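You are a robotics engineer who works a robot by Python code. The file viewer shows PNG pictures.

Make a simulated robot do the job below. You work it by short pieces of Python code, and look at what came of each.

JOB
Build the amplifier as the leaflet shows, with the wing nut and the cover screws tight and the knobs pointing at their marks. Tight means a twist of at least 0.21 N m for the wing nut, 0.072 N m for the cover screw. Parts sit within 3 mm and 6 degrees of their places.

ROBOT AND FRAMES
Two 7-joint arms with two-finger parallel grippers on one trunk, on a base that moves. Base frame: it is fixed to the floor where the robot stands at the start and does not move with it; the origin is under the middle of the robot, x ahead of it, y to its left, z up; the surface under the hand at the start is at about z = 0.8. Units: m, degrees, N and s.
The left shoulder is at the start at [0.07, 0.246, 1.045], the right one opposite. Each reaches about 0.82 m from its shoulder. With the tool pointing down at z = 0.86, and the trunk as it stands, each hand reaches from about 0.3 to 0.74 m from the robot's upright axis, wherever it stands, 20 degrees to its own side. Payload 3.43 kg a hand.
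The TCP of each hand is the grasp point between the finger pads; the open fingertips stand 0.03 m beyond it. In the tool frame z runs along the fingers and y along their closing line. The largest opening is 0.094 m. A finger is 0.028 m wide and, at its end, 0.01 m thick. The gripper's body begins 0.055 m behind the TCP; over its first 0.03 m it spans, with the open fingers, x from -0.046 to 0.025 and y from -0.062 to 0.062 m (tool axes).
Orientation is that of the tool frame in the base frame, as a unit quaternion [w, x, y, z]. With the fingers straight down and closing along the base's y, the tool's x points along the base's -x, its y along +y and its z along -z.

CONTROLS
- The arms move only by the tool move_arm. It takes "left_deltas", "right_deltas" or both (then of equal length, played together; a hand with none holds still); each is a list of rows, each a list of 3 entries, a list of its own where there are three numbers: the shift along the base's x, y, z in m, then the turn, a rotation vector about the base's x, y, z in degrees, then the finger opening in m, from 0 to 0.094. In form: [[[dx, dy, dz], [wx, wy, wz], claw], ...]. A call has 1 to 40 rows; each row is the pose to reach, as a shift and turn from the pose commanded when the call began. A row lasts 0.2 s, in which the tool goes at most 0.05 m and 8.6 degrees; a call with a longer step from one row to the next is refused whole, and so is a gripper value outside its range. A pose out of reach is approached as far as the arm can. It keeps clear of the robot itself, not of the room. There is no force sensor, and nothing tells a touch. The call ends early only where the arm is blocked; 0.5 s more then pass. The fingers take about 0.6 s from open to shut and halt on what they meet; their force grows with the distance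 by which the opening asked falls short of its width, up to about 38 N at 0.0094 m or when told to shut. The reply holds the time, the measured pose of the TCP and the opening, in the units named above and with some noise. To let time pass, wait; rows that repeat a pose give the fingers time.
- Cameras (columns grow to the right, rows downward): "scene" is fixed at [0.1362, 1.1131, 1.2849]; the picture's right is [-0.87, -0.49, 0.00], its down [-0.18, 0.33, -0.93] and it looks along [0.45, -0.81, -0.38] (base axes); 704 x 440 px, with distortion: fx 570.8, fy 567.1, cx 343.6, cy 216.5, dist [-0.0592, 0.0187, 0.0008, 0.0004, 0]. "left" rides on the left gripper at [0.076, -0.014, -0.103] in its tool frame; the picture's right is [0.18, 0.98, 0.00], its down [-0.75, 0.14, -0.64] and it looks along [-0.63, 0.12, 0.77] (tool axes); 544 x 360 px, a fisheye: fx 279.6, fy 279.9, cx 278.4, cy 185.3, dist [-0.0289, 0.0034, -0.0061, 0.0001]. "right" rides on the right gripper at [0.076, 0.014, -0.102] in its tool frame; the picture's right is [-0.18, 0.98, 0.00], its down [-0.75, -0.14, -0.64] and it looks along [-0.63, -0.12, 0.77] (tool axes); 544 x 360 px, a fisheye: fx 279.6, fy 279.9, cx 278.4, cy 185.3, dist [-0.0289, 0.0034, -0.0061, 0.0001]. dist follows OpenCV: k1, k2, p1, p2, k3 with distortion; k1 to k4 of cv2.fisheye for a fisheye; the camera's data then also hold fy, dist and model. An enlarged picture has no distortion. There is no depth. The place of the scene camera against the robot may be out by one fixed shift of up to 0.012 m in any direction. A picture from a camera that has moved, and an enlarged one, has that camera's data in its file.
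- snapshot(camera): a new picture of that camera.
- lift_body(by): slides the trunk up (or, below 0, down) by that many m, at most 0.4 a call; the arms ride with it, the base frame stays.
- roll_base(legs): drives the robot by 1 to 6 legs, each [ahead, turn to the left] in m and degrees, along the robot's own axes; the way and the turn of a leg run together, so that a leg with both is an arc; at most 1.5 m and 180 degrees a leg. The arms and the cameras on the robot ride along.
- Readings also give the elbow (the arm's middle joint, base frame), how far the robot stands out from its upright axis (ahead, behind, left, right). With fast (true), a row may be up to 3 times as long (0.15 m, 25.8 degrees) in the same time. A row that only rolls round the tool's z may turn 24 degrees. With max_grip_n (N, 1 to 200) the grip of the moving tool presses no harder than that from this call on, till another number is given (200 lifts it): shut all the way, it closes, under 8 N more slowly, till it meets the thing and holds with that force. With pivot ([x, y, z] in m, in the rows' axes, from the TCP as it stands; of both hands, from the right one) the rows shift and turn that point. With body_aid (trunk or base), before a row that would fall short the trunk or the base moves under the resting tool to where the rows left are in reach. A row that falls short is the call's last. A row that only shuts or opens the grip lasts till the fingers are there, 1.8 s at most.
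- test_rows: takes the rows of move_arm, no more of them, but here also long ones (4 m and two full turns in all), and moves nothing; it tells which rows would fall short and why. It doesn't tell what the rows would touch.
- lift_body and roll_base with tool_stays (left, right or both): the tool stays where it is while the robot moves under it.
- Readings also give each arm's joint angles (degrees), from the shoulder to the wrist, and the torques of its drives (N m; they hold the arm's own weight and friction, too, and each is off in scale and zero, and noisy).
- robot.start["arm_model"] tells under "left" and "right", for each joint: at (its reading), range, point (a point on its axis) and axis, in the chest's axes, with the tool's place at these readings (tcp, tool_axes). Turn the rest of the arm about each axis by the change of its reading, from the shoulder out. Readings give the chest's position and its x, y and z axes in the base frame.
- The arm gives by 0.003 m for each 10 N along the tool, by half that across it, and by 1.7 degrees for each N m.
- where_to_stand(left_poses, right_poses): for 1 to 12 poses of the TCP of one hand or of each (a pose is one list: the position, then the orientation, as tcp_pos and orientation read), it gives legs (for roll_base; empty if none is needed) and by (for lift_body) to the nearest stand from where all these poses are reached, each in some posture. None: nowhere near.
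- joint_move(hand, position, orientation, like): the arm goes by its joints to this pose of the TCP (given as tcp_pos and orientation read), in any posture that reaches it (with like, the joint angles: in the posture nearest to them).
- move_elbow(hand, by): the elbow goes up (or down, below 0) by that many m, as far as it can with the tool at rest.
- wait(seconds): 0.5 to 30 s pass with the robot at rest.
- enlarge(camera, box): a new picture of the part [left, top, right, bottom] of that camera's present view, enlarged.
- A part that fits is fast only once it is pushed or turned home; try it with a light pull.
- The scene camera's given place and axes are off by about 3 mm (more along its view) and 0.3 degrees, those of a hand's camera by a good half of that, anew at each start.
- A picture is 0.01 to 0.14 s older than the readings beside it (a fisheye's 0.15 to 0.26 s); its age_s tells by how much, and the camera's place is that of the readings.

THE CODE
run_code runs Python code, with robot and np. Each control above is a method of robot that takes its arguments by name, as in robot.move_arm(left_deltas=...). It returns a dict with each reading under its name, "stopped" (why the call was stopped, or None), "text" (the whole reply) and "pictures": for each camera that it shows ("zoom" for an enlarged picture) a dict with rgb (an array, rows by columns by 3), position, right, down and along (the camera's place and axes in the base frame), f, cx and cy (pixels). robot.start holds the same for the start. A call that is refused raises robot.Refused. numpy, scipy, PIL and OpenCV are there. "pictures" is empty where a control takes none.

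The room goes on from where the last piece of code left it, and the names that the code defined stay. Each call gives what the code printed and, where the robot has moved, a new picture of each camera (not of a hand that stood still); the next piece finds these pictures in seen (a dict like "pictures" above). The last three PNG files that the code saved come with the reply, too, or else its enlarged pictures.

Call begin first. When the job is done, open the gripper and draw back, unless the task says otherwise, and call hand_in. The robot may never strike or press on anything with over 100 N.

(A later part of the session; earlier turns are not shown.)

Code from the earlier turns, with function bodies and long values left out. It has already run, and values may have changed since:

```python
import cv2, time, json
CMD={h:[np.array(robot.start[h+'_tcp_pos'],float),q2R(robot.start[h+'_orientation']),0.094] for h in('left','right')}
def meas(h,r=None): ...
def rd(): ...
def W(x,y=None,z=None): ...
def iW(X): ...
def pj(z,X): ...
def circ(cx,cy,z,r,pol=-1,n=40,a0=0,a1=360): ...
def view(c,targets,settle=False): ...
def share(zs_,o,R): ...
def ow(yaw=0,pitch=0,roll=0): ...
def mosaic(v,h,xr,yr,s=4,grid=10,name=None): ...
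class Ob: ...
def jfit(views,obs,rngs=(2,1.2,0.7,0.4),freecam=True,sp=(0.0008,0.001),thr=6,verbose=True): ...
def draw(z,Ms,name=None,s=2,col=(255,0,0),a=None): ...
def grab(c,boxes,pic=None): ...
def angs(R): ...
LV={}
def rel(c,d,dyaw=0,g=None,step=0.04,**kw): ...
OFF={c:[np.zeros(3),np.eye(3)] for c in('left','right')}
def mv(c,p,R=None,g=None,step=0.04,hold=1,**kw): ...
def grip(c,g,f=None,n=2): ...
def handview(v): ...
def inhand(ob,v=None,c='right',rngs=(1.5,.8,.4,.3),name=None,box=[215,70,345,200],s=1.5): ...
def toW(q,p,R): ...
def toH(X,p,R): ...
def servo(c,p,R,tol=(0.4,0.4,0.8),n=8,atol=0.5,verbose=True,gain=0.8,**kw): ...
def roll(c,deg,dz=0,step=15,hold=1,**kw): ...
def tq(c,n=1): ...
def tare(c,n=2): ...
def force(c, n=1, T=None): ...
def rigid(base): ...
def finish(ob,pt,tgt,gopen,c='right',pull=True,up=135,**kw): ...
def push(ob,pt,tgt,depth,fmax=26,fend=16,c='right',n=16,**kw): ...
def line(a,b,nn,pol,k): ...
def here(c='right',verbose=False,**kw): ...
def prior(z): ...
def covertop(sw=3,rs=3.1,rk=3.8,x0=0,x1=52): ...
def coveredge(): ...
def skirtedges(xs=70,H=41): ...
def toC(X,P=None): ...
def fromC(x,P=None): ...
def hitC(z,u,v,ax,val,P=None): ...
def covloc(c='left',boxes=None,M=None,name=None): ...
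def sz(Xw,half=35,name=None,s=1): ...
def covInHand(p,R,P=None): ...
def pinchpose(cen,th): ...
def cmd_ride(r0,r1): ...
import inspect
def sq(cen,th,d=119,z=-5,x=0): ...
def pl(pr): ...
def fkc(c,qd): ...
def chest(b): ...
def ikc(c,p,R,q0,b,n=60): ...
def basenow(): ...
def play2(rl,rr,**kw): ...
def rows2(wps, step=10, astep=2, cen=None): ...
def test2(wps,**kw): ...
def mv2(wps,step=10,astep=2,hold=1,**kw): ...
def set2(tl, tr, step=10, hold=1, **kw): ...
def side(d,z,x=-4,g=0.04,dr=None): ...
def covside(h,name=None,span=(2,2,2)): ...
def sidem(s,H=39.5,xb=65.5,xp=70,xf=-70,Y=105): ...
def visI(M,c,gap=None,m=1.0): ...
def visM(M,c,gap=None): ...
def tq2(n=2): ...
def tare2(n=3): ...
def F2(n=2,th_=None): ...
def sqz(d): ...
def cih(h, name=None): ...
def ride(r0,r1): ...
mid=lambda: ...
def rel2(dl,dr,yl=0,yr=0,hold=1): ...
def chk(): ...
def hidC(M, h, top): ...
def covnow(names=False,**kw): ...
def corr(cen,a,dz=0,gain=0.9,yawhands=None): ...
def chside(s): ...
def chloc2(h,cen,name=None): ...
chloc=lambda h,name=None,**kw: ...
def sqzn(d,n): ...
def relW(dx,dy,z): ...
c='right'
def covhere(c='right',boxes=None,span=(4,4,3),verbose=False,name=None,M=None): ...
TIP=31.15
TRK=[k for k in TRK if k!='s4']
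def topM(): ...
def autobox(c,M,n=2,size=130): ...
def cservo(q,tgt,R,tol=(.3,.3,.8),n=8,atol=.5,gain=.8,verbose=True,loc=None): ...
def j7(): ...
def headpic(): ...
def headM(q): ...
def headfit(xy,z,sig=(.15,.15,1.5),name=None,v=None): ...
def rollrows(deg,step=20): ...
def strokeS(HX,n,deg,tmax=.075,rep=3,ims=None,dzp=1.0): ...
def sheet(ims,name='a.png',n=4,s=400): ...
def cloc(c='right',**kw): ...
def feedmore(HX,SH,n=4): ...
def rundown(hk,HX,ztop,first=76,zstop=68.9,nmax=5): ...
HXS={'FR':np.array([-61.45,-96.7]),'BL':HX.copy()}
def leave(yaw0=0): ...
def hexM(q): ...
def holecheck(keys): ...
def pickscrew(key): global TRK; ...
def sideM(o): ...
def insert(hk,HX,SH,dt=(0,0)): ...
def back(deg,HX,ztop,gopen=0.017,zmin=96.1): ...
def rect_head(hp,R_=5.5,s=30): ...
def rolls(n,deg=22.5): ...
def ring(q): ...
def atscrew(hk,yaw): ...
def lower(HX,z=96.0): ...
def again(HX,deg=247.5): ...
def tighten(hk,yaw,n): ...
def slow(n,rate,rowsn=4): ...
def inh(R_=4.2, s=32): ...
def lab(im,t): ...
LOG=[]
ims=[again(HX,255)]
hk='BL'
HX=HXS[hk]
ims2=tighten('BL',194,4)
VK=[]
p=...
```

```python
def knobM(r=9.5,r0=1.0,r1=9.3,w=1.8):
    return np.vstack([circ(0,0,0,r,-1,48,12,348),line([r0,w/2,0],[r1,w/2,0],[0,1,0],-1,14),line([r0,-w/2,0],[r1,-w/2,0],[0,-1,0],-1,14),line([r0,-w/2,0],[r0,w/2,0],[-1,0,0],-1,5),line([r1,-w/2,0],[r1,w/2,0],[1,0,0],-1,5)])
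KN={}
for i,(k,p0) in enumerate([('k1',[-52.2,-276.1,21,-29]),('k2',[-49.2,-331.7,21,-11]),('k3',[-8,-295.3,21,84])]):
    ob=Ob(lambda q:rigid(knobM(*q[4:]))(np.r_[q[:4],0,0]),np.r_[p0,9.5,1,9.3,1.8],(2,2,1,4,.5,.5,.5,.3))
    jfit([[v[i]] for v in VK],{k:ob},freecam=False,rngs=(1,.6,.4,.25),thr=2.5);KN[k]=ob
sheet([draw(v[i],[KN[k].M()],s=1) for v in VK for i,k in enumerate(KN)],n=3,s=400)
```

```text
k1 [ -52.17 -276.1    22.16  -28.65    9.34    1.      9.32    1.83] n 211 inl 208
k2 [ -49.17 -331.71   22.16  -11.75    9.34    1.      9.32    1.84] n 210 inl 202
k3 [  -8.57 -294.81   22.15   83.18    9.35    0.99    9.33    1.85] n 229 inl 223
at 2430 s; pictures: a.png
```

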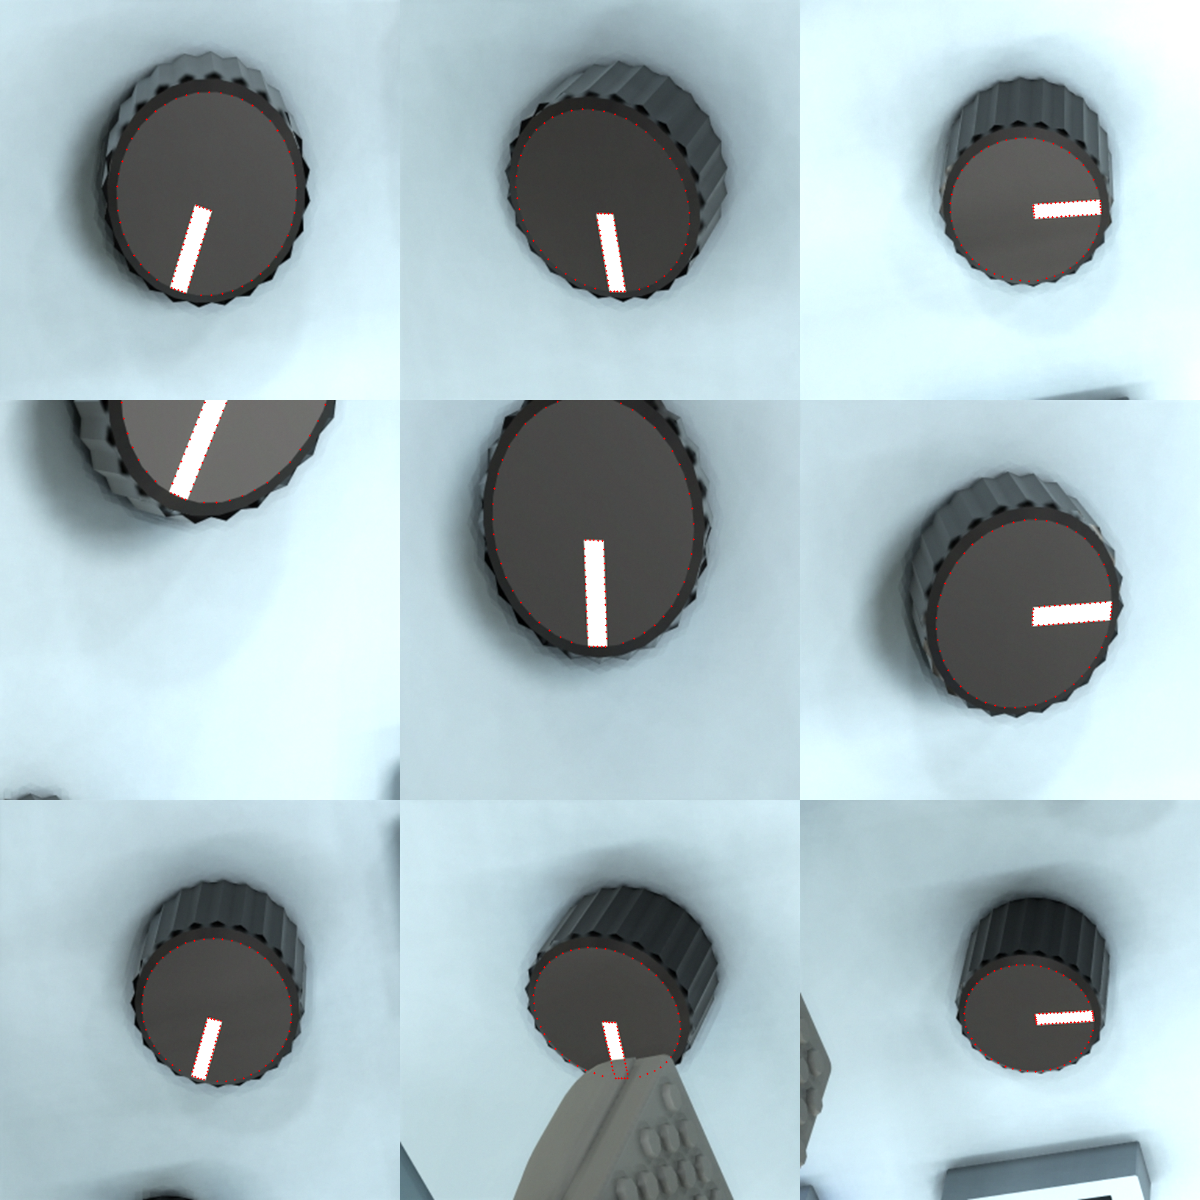

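```python
KM=knobM(9.34,1.0,9.32,1.84)
mv(c,[-50,-200,150],None);VSH=[]
for pos in[(-10,-25,130),(-40,25,130),(-70,0,135)]:
    mv(c,[pos[0],pos[1],150],ow(0),0.09);mv(c,pos,None);rd();cloc(span=(4,4,3),n=3);p,R=cloc(n=3,verbose=True)
    v=view(c,[([-55.5,y-.8,76],8) for y in(-50,0,50)]);share(v,LV[c][0]['o'],LV[c][0]['Rf']);VSH.append(v)
SHF={};ims=[]
for i,y in enumerate((-50,0,50)):
    ob=Ob(lambda q:circ(q[0],q[1],q[2],1.66,-1,24),np.array([-55.5,y-.8,77.6]),(1,1,.15));jfit([[v[i]] for v in VSH],{str(y):ob},freecam=False,rngs=(.9,.5,.3));SHF[y]=ob.p.copy()
    ims+=[draw(v[i],[ob.M()],s=1)/1.2 for v in VSH]
sheet(ims,n=3,s=330)
```

```text
loc n 861 inl 837 med 0.38 d mm [ 0.39 -2.5  -0.02] deg [ 0.08 -0.1  -0.24]
  tool [-10.29 -27.05 129.26] [0.23 0.04 0.12] t-r [ 0.9 -2.9  1.6]
loc n 824 inl 766 med 0.54 d mm [-0.04 -1.95  0.54] deg [ 0.09  0.07 -0.12]
  tool [-40.09  24.17 131.22] [-0.29  0.17 -0.37] t-r [ 1.7 -1.6  1.2]
loc n 859 inl 792 med 0.46 d mm [-0.04 -2.67 -0.97] deg [ 0.02  0.1  -0.1 ]
  tool [-69.4   -0.01 135.52] [ 0.25 -0.14  0.2 ] t-r [ 1.3 -2.1 -0.5]
-50 [-55.55 -50.94  77.67] n 72 inl 72
0 [-55.46  -0.96  77.61] n 72 inl 69
50 [-55.43  49.04  77.69] n 72 inl 69
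at 2439 s; pictures: scene, right, a.png
```

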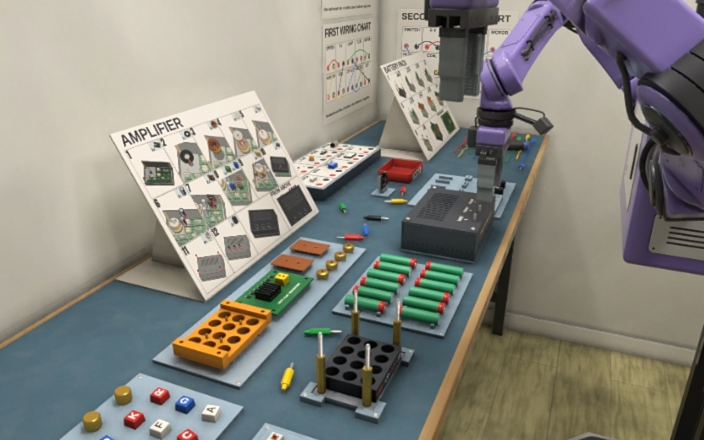

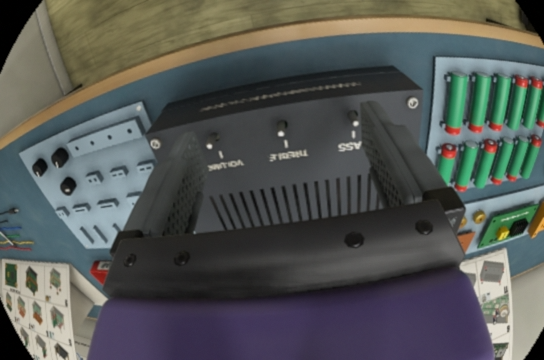

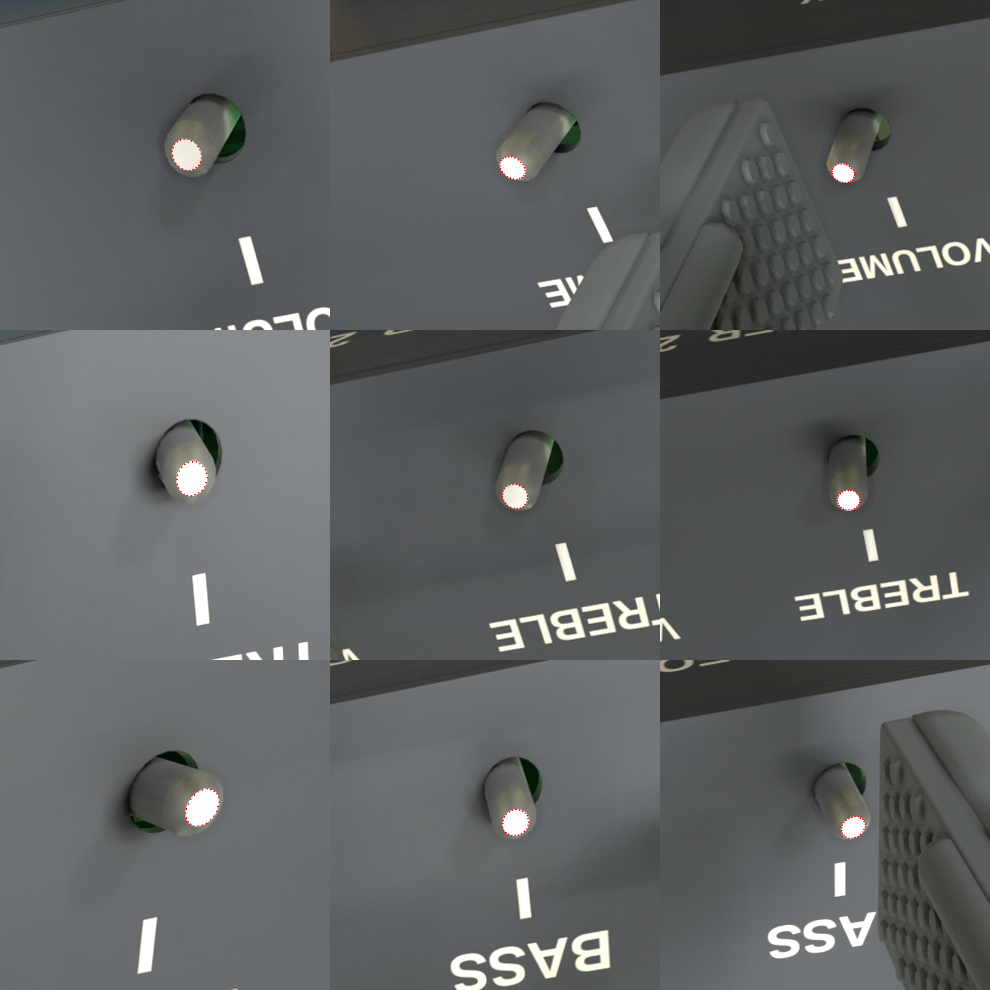

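```python
KB=[225,85,335,195]
def pickknob(k,yaw,gopen=0.03,ztip=10.5):
    x_,y_,zt,a=KN[k].p[:4];p0=iW(CMD[c][0])+OFF[c][0]
    mv(c,[p0[0],p0[1],150],None,step=.02);mv(c,[x_,y_,150],ow(0),gopen);mv(c,[x_,y_,80],ow(yaw),step=.02);rd();here(c,keys=TRK);mv(c,[x_,y_,60],None,step=.01);rd()
    servo(c,[x_,y_,60],ow(yaw),tol=(.7,.7,1.5),atol=.35,keys=TRK);tare(c)
    mv(c,[x_,y_,ztip+TIP],None,step=.005);rd();servo(c,[x_,y_,ztip+TIP],ow(yaw),tol=(.45,.45,.8),atol=.6,n=10,keys=TRK);print(force(c).round(1))
    grip(c,0,12,3);grip(c,0,200,3);rd();p,R=here(c,keys=TRK);q=toH(np.array([x_,y_,zt]),p,R);A=angs(R);print('expect',q.round(2),a-A[0])
    ob=Ob(rigid(KM),np.array([q[0],0,q[2],a-A[0],0,0]),(.6,.3,.1,5,.3,.3));vv=inhand(ob,box=KB,rngs=(1,.6,.3));im=[draw(vv[0],[ob.M()],s=1)]
    rel(c,[0,0,10],step=.004);mv(c,[x_,y_,150],None,step=.02);rd();vv=inhand(ob,box=KB,rngs=(1,.6,.3));im.append(draw(vv[0],[ob.M()],s=1));print(meas(c)[2]);sheet(im,n=2,s=600);return ob
ob=pickknob('k2',-11.75);sz([-49,-332,125],14,'b.png')
```

```text
servo 0 at [ -49.36 -331.29   60.17] err [-0.18  0.42  0.17] ypr [-11.67  -0.11   0.11] gap 0.0296
servo 2 at [ -48.99 -331.32   41.34] err [ 0.18  0.39 -0.31] ypr [-11.69  -0.11   0.08] gap 0.0296
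[ 0.2  0.2 -0.5  0. ]
gap 0.0217
gap 0.021
expect [ -0.03  -0.32 -19.05] -0.057391826001369495
held [  0.09   0.02 -19.03   0.1   -0.15  -0.01] n 39 inl 38
held [  0.09   0.02 -19.04   0.05  -0.02  -0.01] n 38 inl 38
0.021
at 2456 s; pictures: scene, right, a.png, b.png
```

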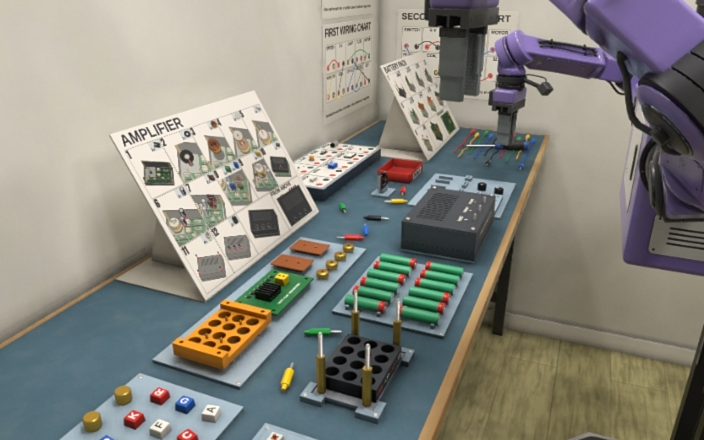

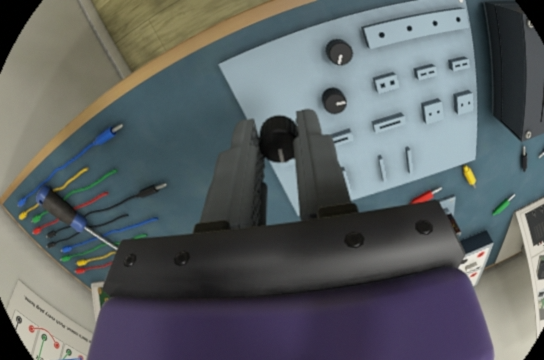

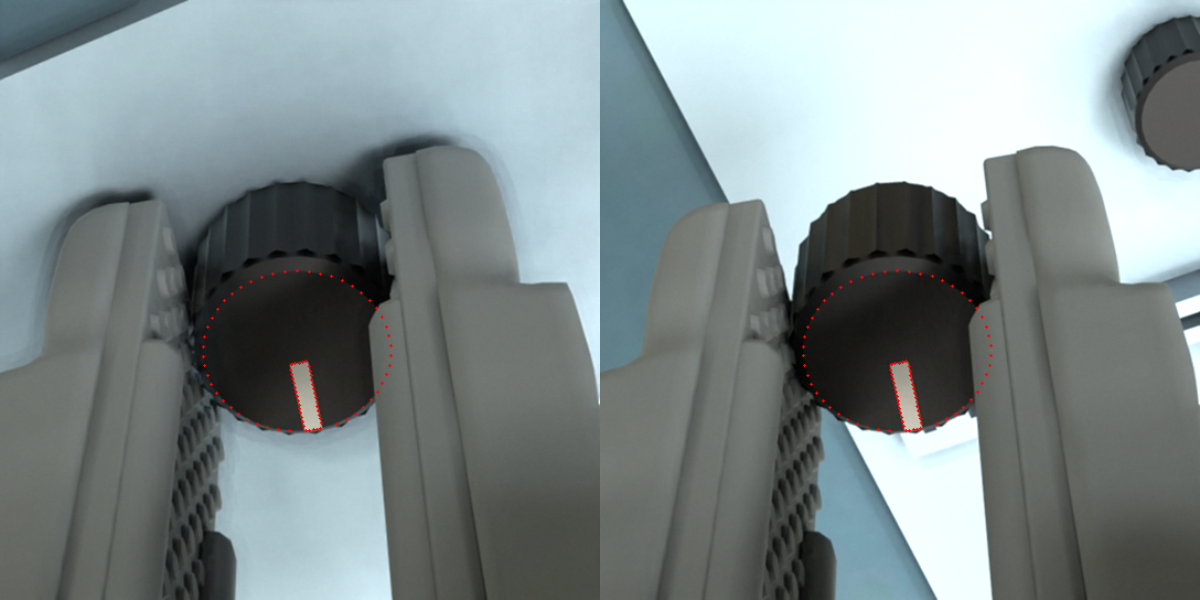

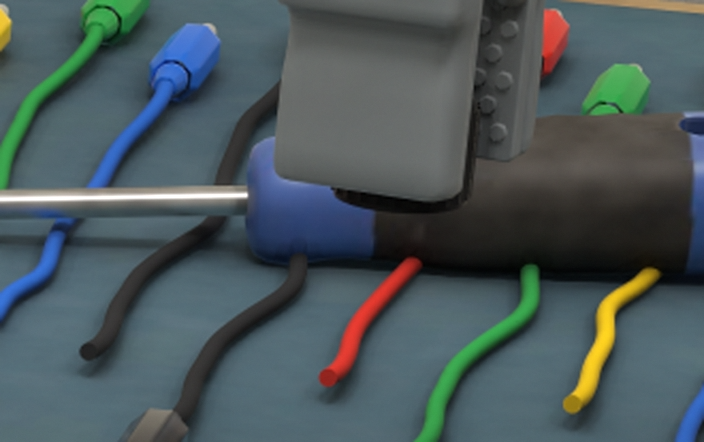

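```python
def kbot(ob):return ob.p[:3]+[0,0,-17.1]
def placeknob(ob,y,aim=1.0):
    T=SHF[y];yaw=aim-ob.p[3];q=kbot(ob)
    mv(c,[T[0],T[1],150],ow(yaw),step=.03);mv(c,[T[0],T[1],128],None,step=.02);rd();cloc(span=(4,4,3));mv(c,[T[0],T[1],118.5],None,step=.01);rd()
    p,R,e=cservo(q,np.r_[T[:2],80.0],ow(yaw),n=10,atol=.4,tol=(.35,.35,1))
    tare(c,3);return kfeed(ob,y,12,-1.5,3)
def kfeed(ob,y,n,dz,fmax,corr=.5):
    T=SHF[y];q=kbot(ob);e=np.zeros(3)
    for i in range(n):
        r=rel(c,[-corr*e[0],-corr*e[1],dz],step=.003);rd();p,R=cloc();e=toW(q,p,R)-np.r_[T[:2],64];F=force(c);print('  bottom',e.round(2),'ypr',angs(R).round(1),'off',OFF[c][0].round(1),F.round(1))
        if F[2]<-fmax or r['stopped']:break
    vv=inhand(ob,box=KB,rngs=(1,.6,.3),name='a.png',s=1);return p
p=placeknob(ob,-50);sz([-55,-50,75],14,'b.png')
```

```text
servo 3 tool [-55.43 -51.25 116.55] err [ 0.04 -0.26  0.41] ypr [ 1.2  -0.27  0.04] gap 0.021
  bottom [-1.46 -0.66 14.48] ypr [ 1.2 -0.3  0.1] off [ 0.6 -2.2  0.7] [-0.1 -0.2  0.3 -0. ]
  bottom [-1.37 -0.59 12.33] ypr [ 1.2 -0.3  0. ] off [-0.1 -2.5  0.1] [-0.2 -0.2  0.2  0. ]
  bottom [ 0.13 -0.92 11.32] ypr [ 1.2 -0.3  0. ] off [ 0.7 -3.1  0.6] [-0.1 -0.6  0.2 -0. ]
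  bottom [ 0.47 -0.01  8.79] ypr [ 1.3 -0.4  0.2] off [ 1.2 -2.8 -0.5] [-0.2 -0.3  1.1 -0. ]
  bottom [0.48 0.09 8.03] ypr [ 1.3 -0.3  0.2] off [ 1.4 -2.7  0.3] [-0.2 -0.4  0.2 -0. ]
  bottom [0.36 0.07 6.22] ypr [ 1.2 -0.3  0.1] off [ 1.5 -2.6 -0. ] [-0.2 -0.2  0.2  0. ]
  bottom [-0.44  0.22  5.4 ] ypr [ 1.2 -0.2 -0. ] off [ 0.9 -2.3  0.6] [-1.8  1.3 -0.9  0. ]
  bottom [-0.4   0.18  3.87] ypr [ 1.2 -0.3 -0. ] off [ 0.7 -2.2  0.6] [-0.4  0.4  0.2  0. ]
  bottom [-0.28  0.2   2.69] ypr [ 1.2 -0.3 -0. ] off [ 0.6 -2.1  0.9] [-0.3  0.1  0.1 -0. ]
  bottom [-0.19  0.25  1.56] ypr [ 1.2 -0.3 -0. ] off [ 0.6 -2.   1.3] [-0.4 -0.1  0.3 -0. ]
  bottom [-0.15 -0.04  1.6 ] ypr [ 1.2 -0.2  0.1] off [ 0.5 -2.2  2.8] [ 2.3  0.1 -4.7 -0. ]
held [  0.12   0.02 -19.02   0.01  -0.24  -0.07] n 43 inl 41
at 2477 s; pictures: scene, right, a.png, b.png
```

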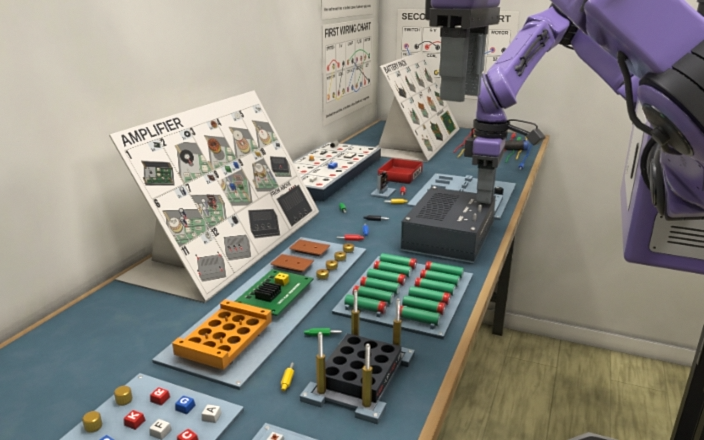

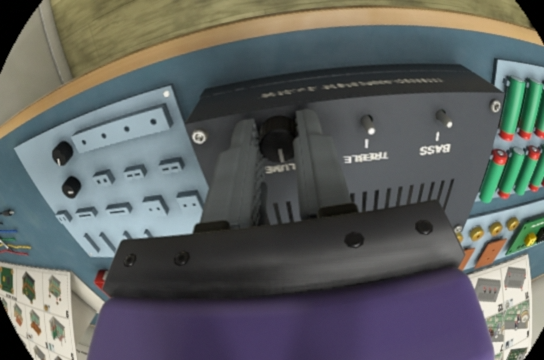

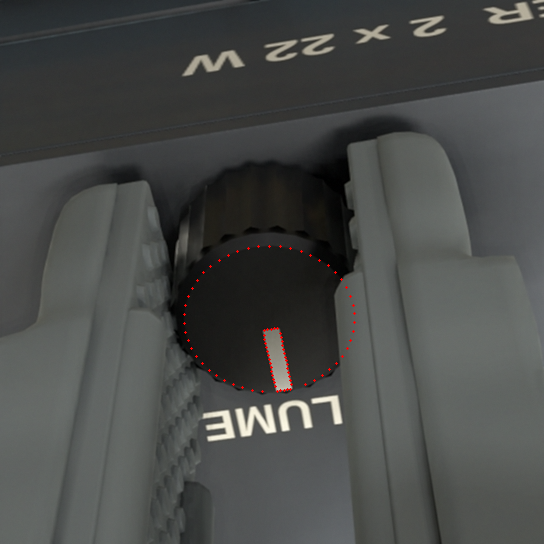

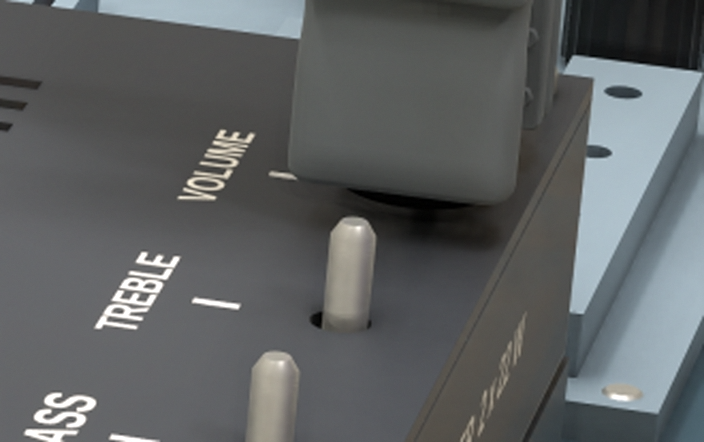

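```python
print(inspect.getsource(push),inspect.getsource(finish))
p=kfeed(ob,-50,5,-1.2,15,corr=0)
def kpull(ob,y,n=8):
    T=SHF[y];q=kbot(ob);p,R=cloc();F=force(c);rel(c,[0,0,-F[2]*.28],step=.003)
    for i in range(n):
        rel(c,[0,0,.8],step=.003);rd();p,R=cloc();e=toW(q,p,R)-np.r_[T[:2],64];F=force(c);print('  pull bottom',e.round(2),'off',OFF[c][0].round(1),F.round(1))
        if F[2]>3 or e[2]>3:break
    vv=inhand(ob,box=KB,rngs=(1,.6,.3));return e,F
e,F=kpull(ob,-50)
```

```text
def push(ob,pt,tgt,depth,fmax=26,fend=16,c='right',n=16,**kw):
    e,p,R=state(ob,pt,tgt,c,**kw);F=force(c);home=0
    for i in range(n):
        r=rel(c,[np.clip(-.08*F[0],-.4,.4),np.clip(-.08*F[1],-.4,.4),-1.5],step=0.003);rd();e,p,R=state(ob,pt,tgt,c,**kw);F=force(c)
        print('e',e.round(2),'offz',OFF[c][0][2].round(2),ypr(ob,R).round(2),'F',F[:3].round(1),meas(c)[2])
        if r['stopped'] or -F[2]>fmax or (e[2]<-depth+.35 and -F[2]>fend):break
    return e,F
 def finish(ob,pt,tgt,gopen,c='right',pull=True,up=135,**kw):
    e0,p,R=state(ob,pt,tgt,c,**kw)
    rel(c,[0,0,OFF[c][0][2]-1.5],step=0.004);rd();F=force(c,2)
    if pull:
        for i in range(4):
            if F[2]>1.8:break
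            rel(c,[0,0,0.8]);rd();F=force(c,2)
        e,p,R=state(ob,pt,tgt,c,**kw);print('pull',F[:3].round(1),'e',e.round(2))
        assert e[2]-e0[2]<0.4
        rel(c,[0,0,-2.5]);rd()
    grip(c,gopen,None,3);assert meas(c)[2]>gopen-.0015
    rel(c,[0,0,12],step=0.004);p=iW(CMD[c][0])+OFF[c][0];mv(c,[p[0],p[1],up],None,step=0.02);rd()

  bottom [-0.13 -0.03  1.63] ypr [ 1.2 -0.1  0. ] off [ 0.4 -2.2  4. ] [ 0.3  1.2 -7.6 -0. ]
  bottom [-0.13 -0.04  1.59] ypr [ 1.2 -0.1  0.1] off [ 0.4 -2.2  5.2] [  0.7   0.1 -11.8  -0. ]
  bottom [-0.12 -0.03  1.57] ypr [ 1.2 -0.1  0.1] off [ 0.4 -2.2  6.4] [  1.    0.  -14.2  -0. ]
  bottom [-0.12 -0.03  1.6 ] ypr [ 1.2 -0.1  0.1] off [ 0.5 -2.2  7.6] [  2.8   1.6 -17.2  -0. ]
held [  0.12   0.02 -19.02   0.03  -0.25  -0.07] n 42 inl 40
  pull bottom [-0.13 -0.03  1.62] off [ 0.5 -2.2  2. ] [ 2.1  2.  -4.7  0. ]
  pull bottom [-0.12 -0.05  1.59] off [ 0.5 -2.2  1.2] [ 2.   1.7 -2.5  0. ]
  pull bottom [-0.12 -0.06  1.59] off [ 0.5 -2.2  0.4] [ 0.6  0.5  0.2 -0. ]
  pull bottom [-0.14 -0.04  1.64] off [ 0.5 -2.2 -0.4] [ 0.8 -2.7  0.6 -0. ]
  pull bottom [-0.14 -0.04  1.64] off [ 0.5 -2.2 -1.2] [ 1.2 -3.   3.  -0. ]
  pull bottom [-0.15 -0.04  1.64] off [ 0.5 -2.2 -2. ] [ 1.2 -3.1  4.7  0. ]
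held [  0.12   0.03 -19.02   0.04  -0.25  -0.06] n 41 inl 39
at 2487 s; pictures: scene, a.png
```

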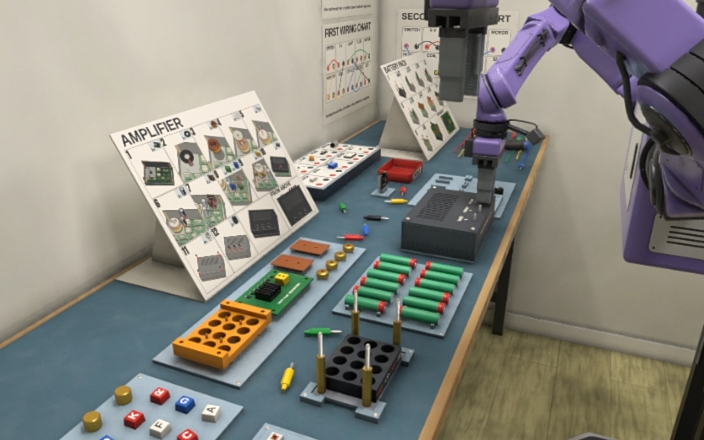

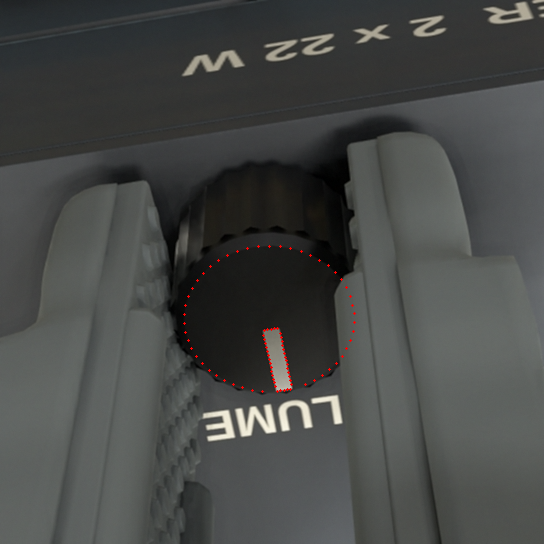

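```python
def krelease():
    rel(c,[0,0,-2.6],step=.003);rd();grip(c,0.03,None,3);assert meas(c)[2]>.028;rel(c,[0,0,16],step=.004);p=iW(CMD[c][0])+OFF[c][0];mv(c,[p[0],p[1],150],None,step=.02)
krelease()
ob=pickknob('k1',0,gopen=0.027)
```

```text
gap 0.0301
servo 1 at [ -52.76 -275.76   60.39] err [-0.59  0.34  0.39] ypr [ 0.    0.22 -0.26] gap 0.0272
servo 4 at [ -52.25 -275.91   41.69] err [-0.08  0.19  0.04] ypr [-0.01  0.29 -0.26] gap 0.0272
[-1.3 -0.4  2.1 -0. ]
gap 0.0206
gap 0.0201
expect [ -0.19  -0.13 -20.32] -28.637298325061643
held [ -0.15   0.01 -20.32 -28.6   -0.     0.02] n 38 inl 38
held [ -0.15   0.02 -20.32 -28.4    0.04   0.02] n 39 inl 35
0.0201
at 2510 s; pictures: scene, right, a.png
```

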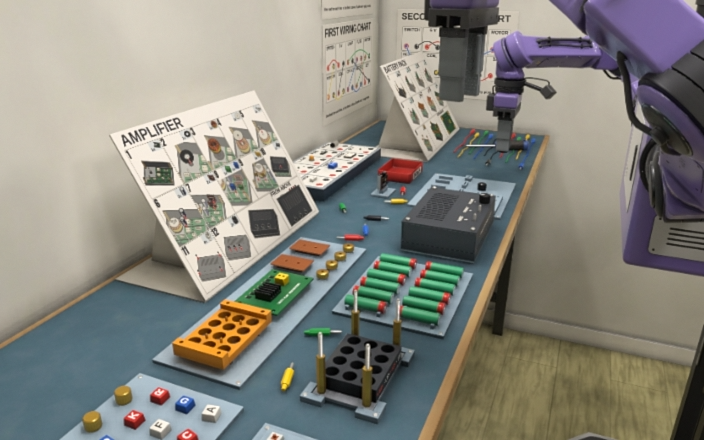

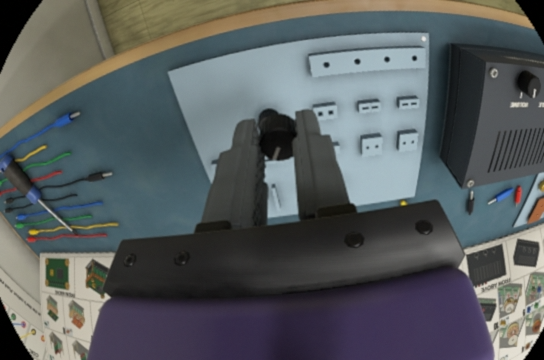

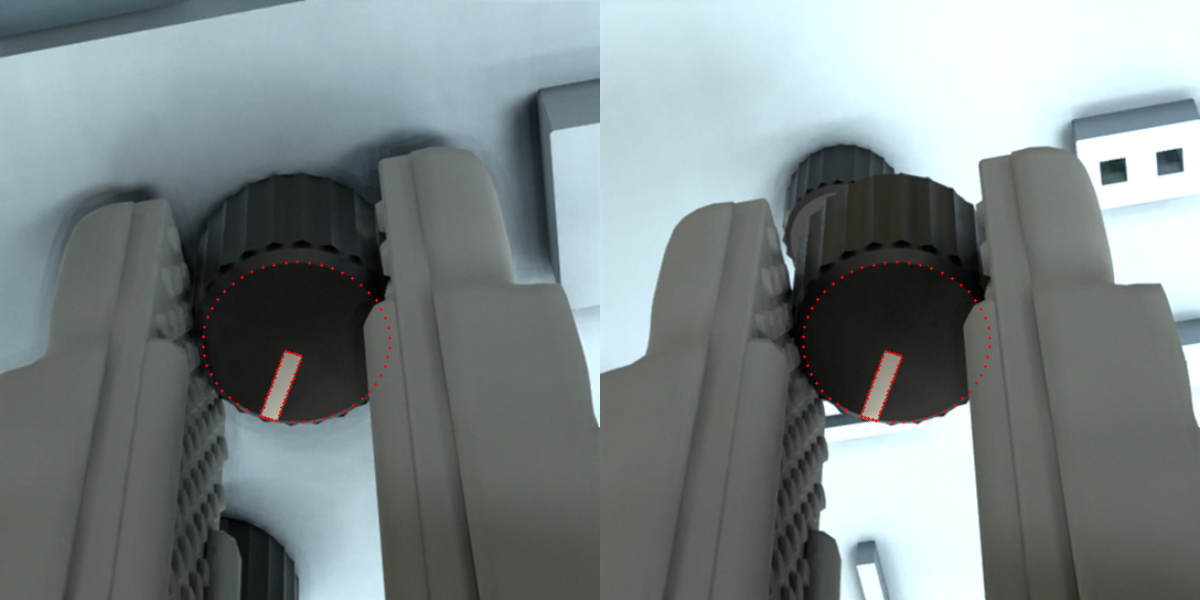

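```python
p=placeknob(ob,0)
e=toW(kbot(ob),*cloc())-np.r_[SHF[0][:2],64];print(e)
if e[2]<2.2:
    p=kfeed(ob,0,6,-1.2,15,corr=0);e,F=kpull(ob,0)
sz([-55,0,75],14,'b.png')
```

```text
servo 10 tool [-55.9   -0.84 116.55] err [-0.7   0.08 -0.87] ypr [29.22 -0.14  0.1 ] gap 0.0201
  bottom [-0.59  0.19 14.  ] ypr [29.2 -0.1  0.1] off [ 0.5 -1.8  0.8] [ 0.1  0.3 -0.4 -0. ]
  bottom [-0.14 -0.61 12.82] ypr [29.2 -0.1  0.1] off [ 0.7 -2.5  1.1] [ 0.3  0.5 -0.7  0.1]
  bottom [-0.03 -0.27 10.38] ypr [29.2 -0.1  0.1] off [ 0.7 -2.5  0.2] [ 0.  -0.4  0.4 -0. ]
  bottom [0.3  0.11 9.38] ypr [29.2 -0.2  0.1] off [ 1.1 -2.2  0.6] [ 2.   0.6 -0.7  0. ]
  bottom [0.32 0.24 8.72] ypr [29.2 -0.3  0.1] off [ 1.3 -2.   1.5] [ 3.1  2.  -2.5  0. ]
  bottom [0.39 0.04 6.86] ypr [29.3 -0.3  0.2] off [ 1.5 -2.1  1.1] [ 3.8  0.4 -1.6  0. ]
  bottom [ 0.4  -0.04  5.47] ypr [29.2 -0.3  0.2] off [ 1.7 -2.2  1.2] [ 4.1  0.1 -1.9 -0. ]
  bottom [0.24 0.04 3.41] ypr [29.2 -0.2  0.1] off [ 1.7 -2.1  0.7] [ 1.1  0.2 -0.5  0. ]
  bottom [0.17 0.09 2.2 ] ypr [29.2 -0.2  0.1] off [ 1.7 -2.1  1. ] [ 0.1  0.3 -0.1  0. ]
  bottom [0.14 0.15 1.58] ypr [29.2 -0.1  0.1] off [ 1.7 -1.9  1.9] [ 0.1  0.5 -1.3  0. ]
  bottom [-0.09  0.    1.76] ypr [29.1  0.2 -0.2] off [ 1.3 -2.   3.5] [ 0.2  1.2 -8.2  0. ]
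held [ -0.1    0.   -20.32 -27.81   0.08   0.05] n 43 inl 41
[-0.0406  0.0158  1.7592]
  bottom [-0.13  0.02  1.71] ypr [29.1  0.3 -0.1] off [ 1.2 -2.   4.7] [-1.6  0.  -9.8  0. ]
  bottom [-0.19 -0.01  1.66] ypr [29.1  0.2 -0.1] off [ 1.1 -2.   5.8] [ -0.    1.4 -12.4   0. ]
  bottom [-0.2   0.    1.65] ypr [29.1  0.2 -0.1] off [ 1.2 -2.   7. ] [  0.1   1.7 -14.5   0.1]
  bottom [-0.2   0.02  1.64] ypr [29.2  0.2  0. ] off [ 1.2 -2.1  8.2] [  0.8   0.1 -17.1   0. ]
held [  0.04   0.02 -20.3  -25.7   -0.12   0.01] n 43 inl 41
  pull bottom [-0.05  0.07  1.65] off [ 1.2 -2.1  2.6] [ 0.7 -1.4 -5.3 -0. ]
  pull bottom [-0.01  0.03  1.62] off [ 1.2 -2.1  1.8] [ 0.7 -0.9 -5.   0. ]
  pull bottom [-0.01  0.02  1.6 ] off [ 1.2 -2.1  1. ] [ 0.9 -2.1 -1.1  0. ]
  pull bottom [-0.01  0.03  1.61] off [ 1.2 -2.1  0.2] [ 0.6 -2.2  0.3  0. ]
  pull bottom [0.   0.04 1.6 ] off [ 1.2 -2.1 -0.6] [ 0.9 -2.   1.8  0. ]
  pull bottom [0.   0.04 1.62] off [ 1.3 -2.  -1.4] [ 0.4 -3.3  5.   0. ]
held [  0.11  -0.03 -20.32 -23.62   0.06   0.03] n 42 inl 40
at 2548 s; pictures: scene, right, a.png, b.png
```

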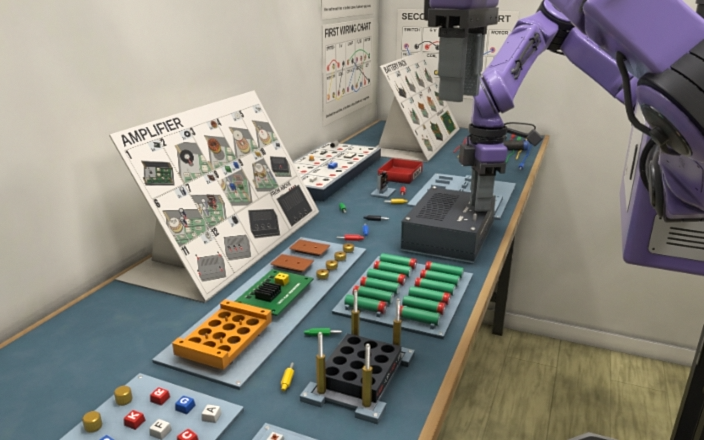

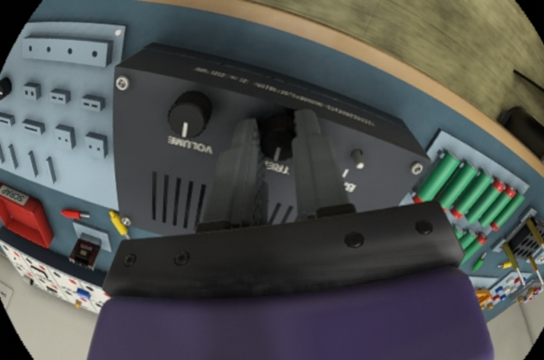

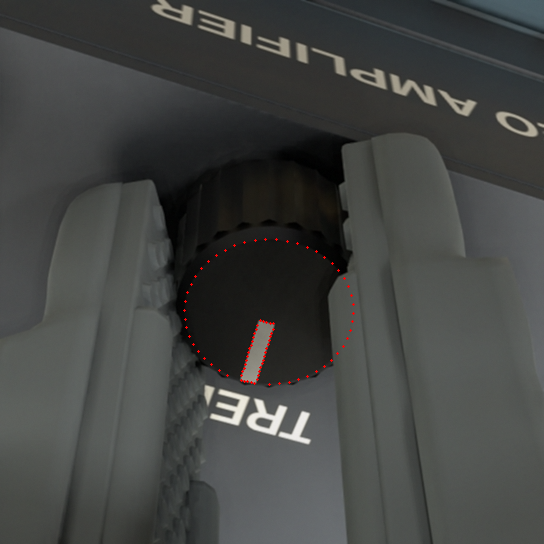

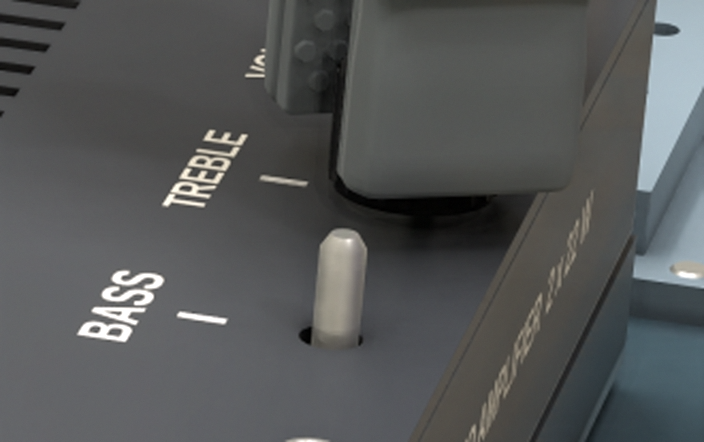

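```python
rel(c,[0,0,-2.2],step=.003);rd()
def kang():
    p,R=cloc();ob.p0=ob.p.copy();jfit([handview(grab(c,[KB]))],{'held':ob},freecam=False,rngs=(1,.6,.3),verbose=False);a=angs(R)[0]+ob.p[3];print('tool',angs(R)[0].round(2),'in hand',ob.p[3].round(2),'pointer',a.round(2),'T7',tq(c,2)[6].round(3));return a
for i in range(5):
    a=kang()
    if abs(a-.8)<.6:break
    roll(c,np.clip(.8-a,-3,3),step=1.5);rd()
    if abs(tq(c,2)[6])>.25:print('stiff');break
```

```text
tool 29.11 in hand -23.22 pointer 5.89 T7 -0.02
tool 26.17 in hand -22.06 pointer 4.11 T7 0.02
tool 23.1 in hand -22.35 pointer 0.75 T7 -0.02
at 2554 s; pictures: scene, right, 10114_zoom.png, 10115_zoom.png, 10117_zoom.png
```

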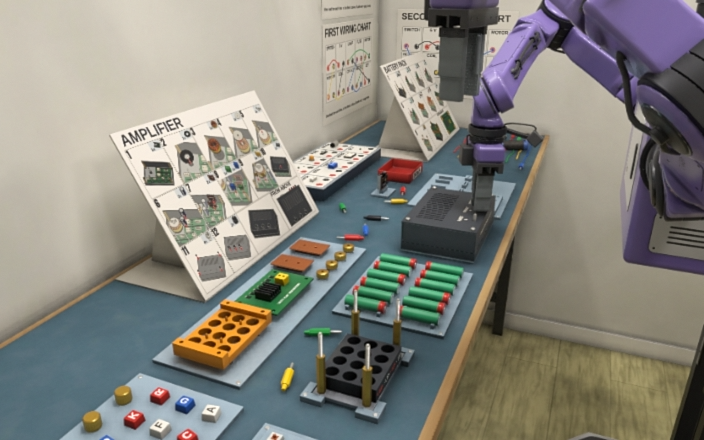

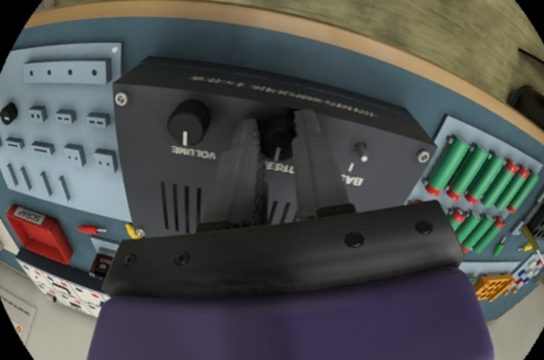

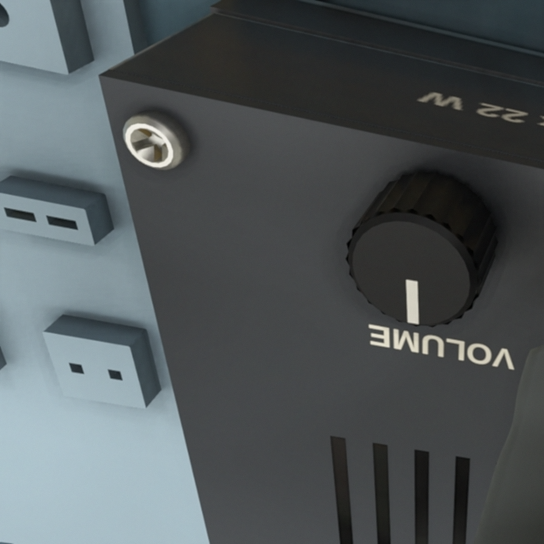

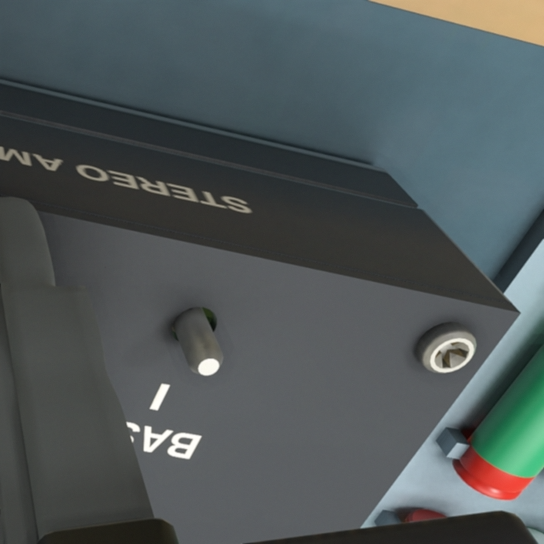

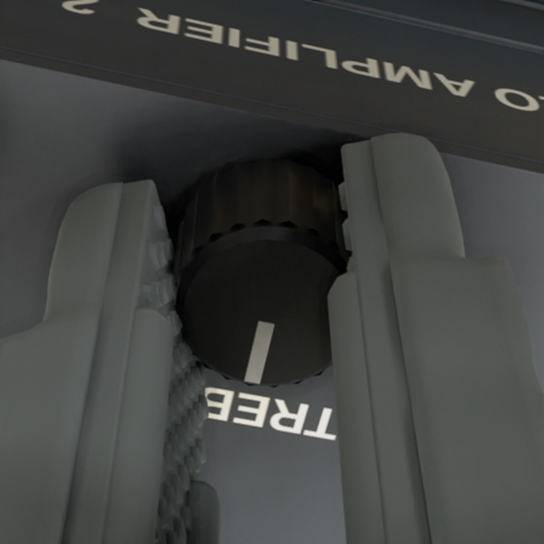

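```python
grip(c,0.028,None,3);assert meas(c)[2]>.026;rd();kang();rel(c,[0,0,16],step=.004);p=iW(CMD[c][0])+OFF[c][0];mv(c,[p[0],p[1],150],None,step=.02)
ob=pickknob('k3',83.18,gopen=0.03)
```

```text
gap 0.0278
tool 23.1 in hand -22.49 pointer 0.61 T7 0.015
servo 1 at [  -8.28 -294.79   59.61] err [ 0.3   0.02 -0.39] ypr [83.02 -0.06 -0.03] gap 0.0297
servo 2 at [  -8.55 -294.83   41.14] err [ 0.02 -0.02 -0.51] ypr [83.04 -0.09 -0.05] gap 0.0297
[-0.1 -0.   0.1  0. ]
gap 0.0218
gap 0.0211
expect [  0.29  -0.23 -19.74] 0.14605403267627537
held [  0.02   0.01 -19.74   0.44  -0.01  -0.01] n 38 inl 38
held [  0.02   0.01 -19.74   0.4    0.03  -0.01] n 38 inl 37
0.0211
at 2577 s; pictures: scene, right, a.png
```

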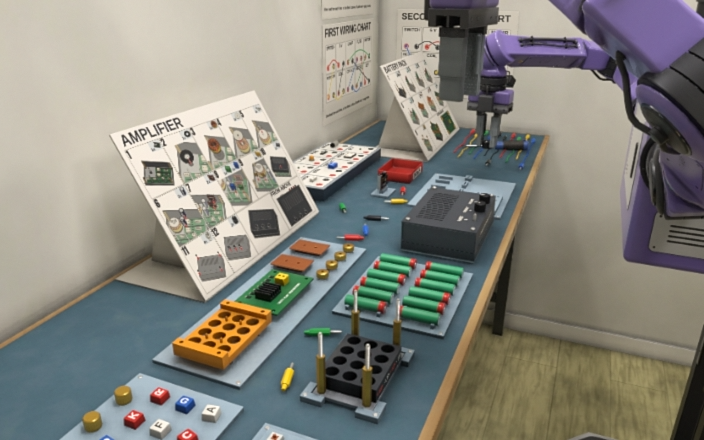

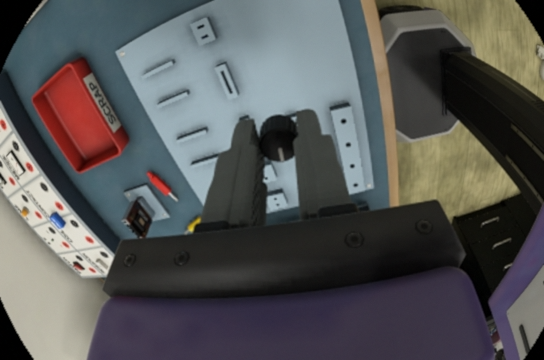

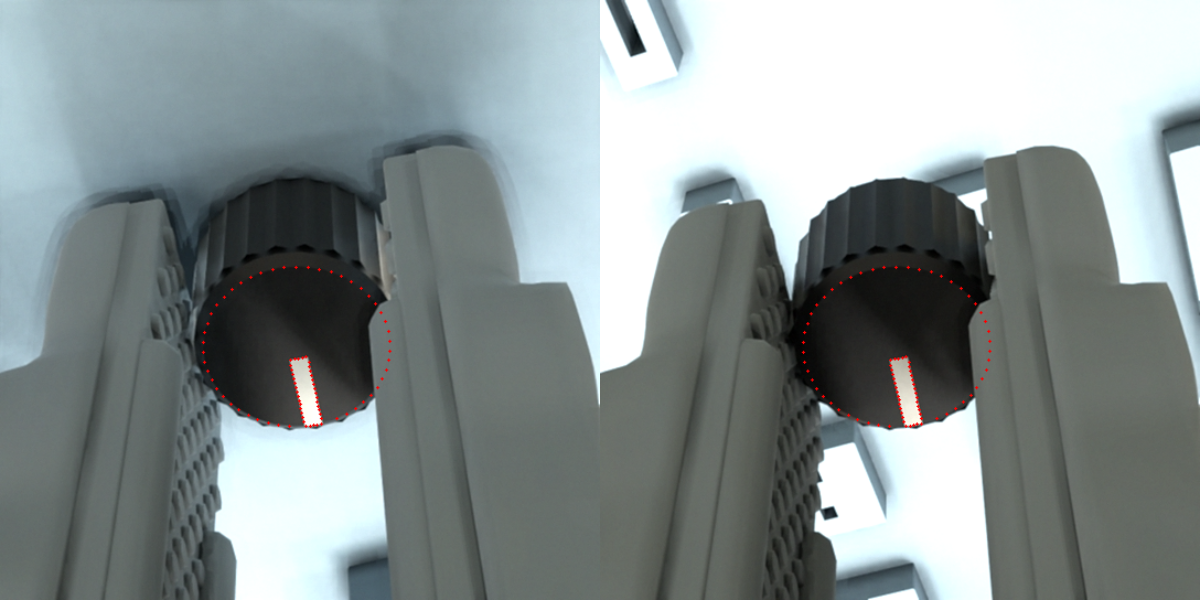

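```python
p=placeknob(ob,50)
e=toW(kbot(ob),*cloc())-np.r_[SHF[50][:2],64];print(e)
if e[2]<2.2:
    p=kfeed(ob,50,6,-1.2,15,corr=0);e,F=kpull(ob,50);kang()
sz([-55,50,75],14,'b.png')
```

```text
servo 3 tool [-55.88  49.09 117.22] err [-0.31 -0.12  0.38] ypr [ 0.54  0.2  -0.28] gap 0.0211
  bottom [-0.19  0.06 14.38] ypr [ 0.5  0.2 -0.3] off [ 1.6 -2.9 -0. ] [ 0.1  0.3 -0.2  0. ]
  bottom [-0.11  0.2  13.18] ypr [ 0.5  0.2 -0.3] off [ 1.5 -2.7  0.3] [-0.   0.1  0.  -0. ]
  bottom [-0.55  0.68 10.99] ypr [ 0.5  0.2 -0.3] off [ 1.1 -2.1 -0.4] [-0.2  0.2  0.1 -0. ]
  bottom [-0.54  0.69 11.03] ypr [ 0.5  0.2 -0.3] off [ 0.8 -1.8  1.1] [-0.2  0.3 -0.2  0. ]
  bottom [0.06 0.5  8.97] ypr [ 0.5  0.1 -0.4] off [ 1.2 -1.5  0.6] [ 1.   2.  -1.1  0. ]
  bottom [ 0.22 -0.09  7.35] ypr [ 0.5  0.1 -0.2] off [ 1.3 -2.   0.4] [ 1.  -0.6 -0.4 -0. ]
  bottom [ 0.19 -0.02  6.26] ypr [ 0.5  0.2 -0.3] off [ 1.4 -1.9  0.9] [ 0.3  0.2 -0.3 -0. ]
  bottom [ 0.2  -0.19  4.52] ypr [ 0.6  0.1 -0.2] off [ 1.5 -2.2  0.6] [ 1.2 -1.4 -0.4 -0. ]
  bottom [ 0.2  -0.06  2.92] ypr [ 0.5  0.2 -0.3] off [ 1.6 -2.1  0.5] [ 0.3  0.1 -0.9  0. ]
  bottom [0.18 0.06 1.75] ypr [ 0.6  0.2 -0.3] off [ 1.7 -2.   0.8] [ 0.1  0.4 -0.6  0. ]
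  bottom [-0.16  0.04  1.52] ypr [ 0.5  0.1 -0.2] off [ 1.5 -2.   2.1] [ 1.   0.7 -4.8 -0. ]
held [  0.07   0.02 -19.7    0.48  -0.16  -0.07] n 44 inl 43
[-0.1077  0.0558  1.5589]
  bottom [-0.1   0.06  1.55] ypr [ 0.5  0.2 -0.2] off [ 1.4 -2.   3.3] [ 0.2  1.1 -7.8  0. ]
  bottom [-0.08  0.08  1.54] ypr [ 0.5  0.1 -0.1] off [ 1.5 -2.1  4.5] [ 1.1 -0.7 -7.6  0. ]
  bottom [-0.08  0.06  1.53] ypr [ 0.5  0.2 -0.1] off [ 1.5 -2.1  5.7] [  1.1  -0.8 -10.3  -0. ]
  bottom [-0.07  0.08  1.55] ypr [ 0.6  0.3 -0.1] off [ 1.4 -2.   6.9] [  0.5   1.8 -15.   -0. ]
  bottom [-0.07  0.07  1.55] ypr [ 0.6  0.2 -0.2] off [ 1.4 -2.   8.1] [  1.9   2.9 -17.4  -0. ]
held [  0.12   0.   -19.73   0.48  -0.01  -0.03] n 43 inl 41
  pull bottom [-0.01  0.06  1.52] off [ 1.5 -2.   2.4] [ 1.9  2.  -5.3  0. ]
  pull bottom [-0.02  0.04  1.53] off [ 1.5 -2.   1.6] [ 2.3  1.8 -3.4  0. ]
  pull bottom [-0.02  0.04  1.53] off [ 1.5 -2.   0.8] [0.4 0.7 0.1 0. ]
  pull bottom [-0.02  0.04  1.54] off [ 1.5 -2.   0. ] [ 0.3  0.7 -0.7  0. ]
  pull bottom [-0.01  0.05  1.53] off [ 1.5 -2.  -0.8] [1.2 0.9 5.2 0. ]
held [  0.11   0.01 -19.72   0.47  -0.04  -0.04] n 45 inl 44
tool 0.56 in hand 0.45 pointer 1.01 T7 0.0
at 2611 s; pictures: scene, right, a.png, b.png
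```

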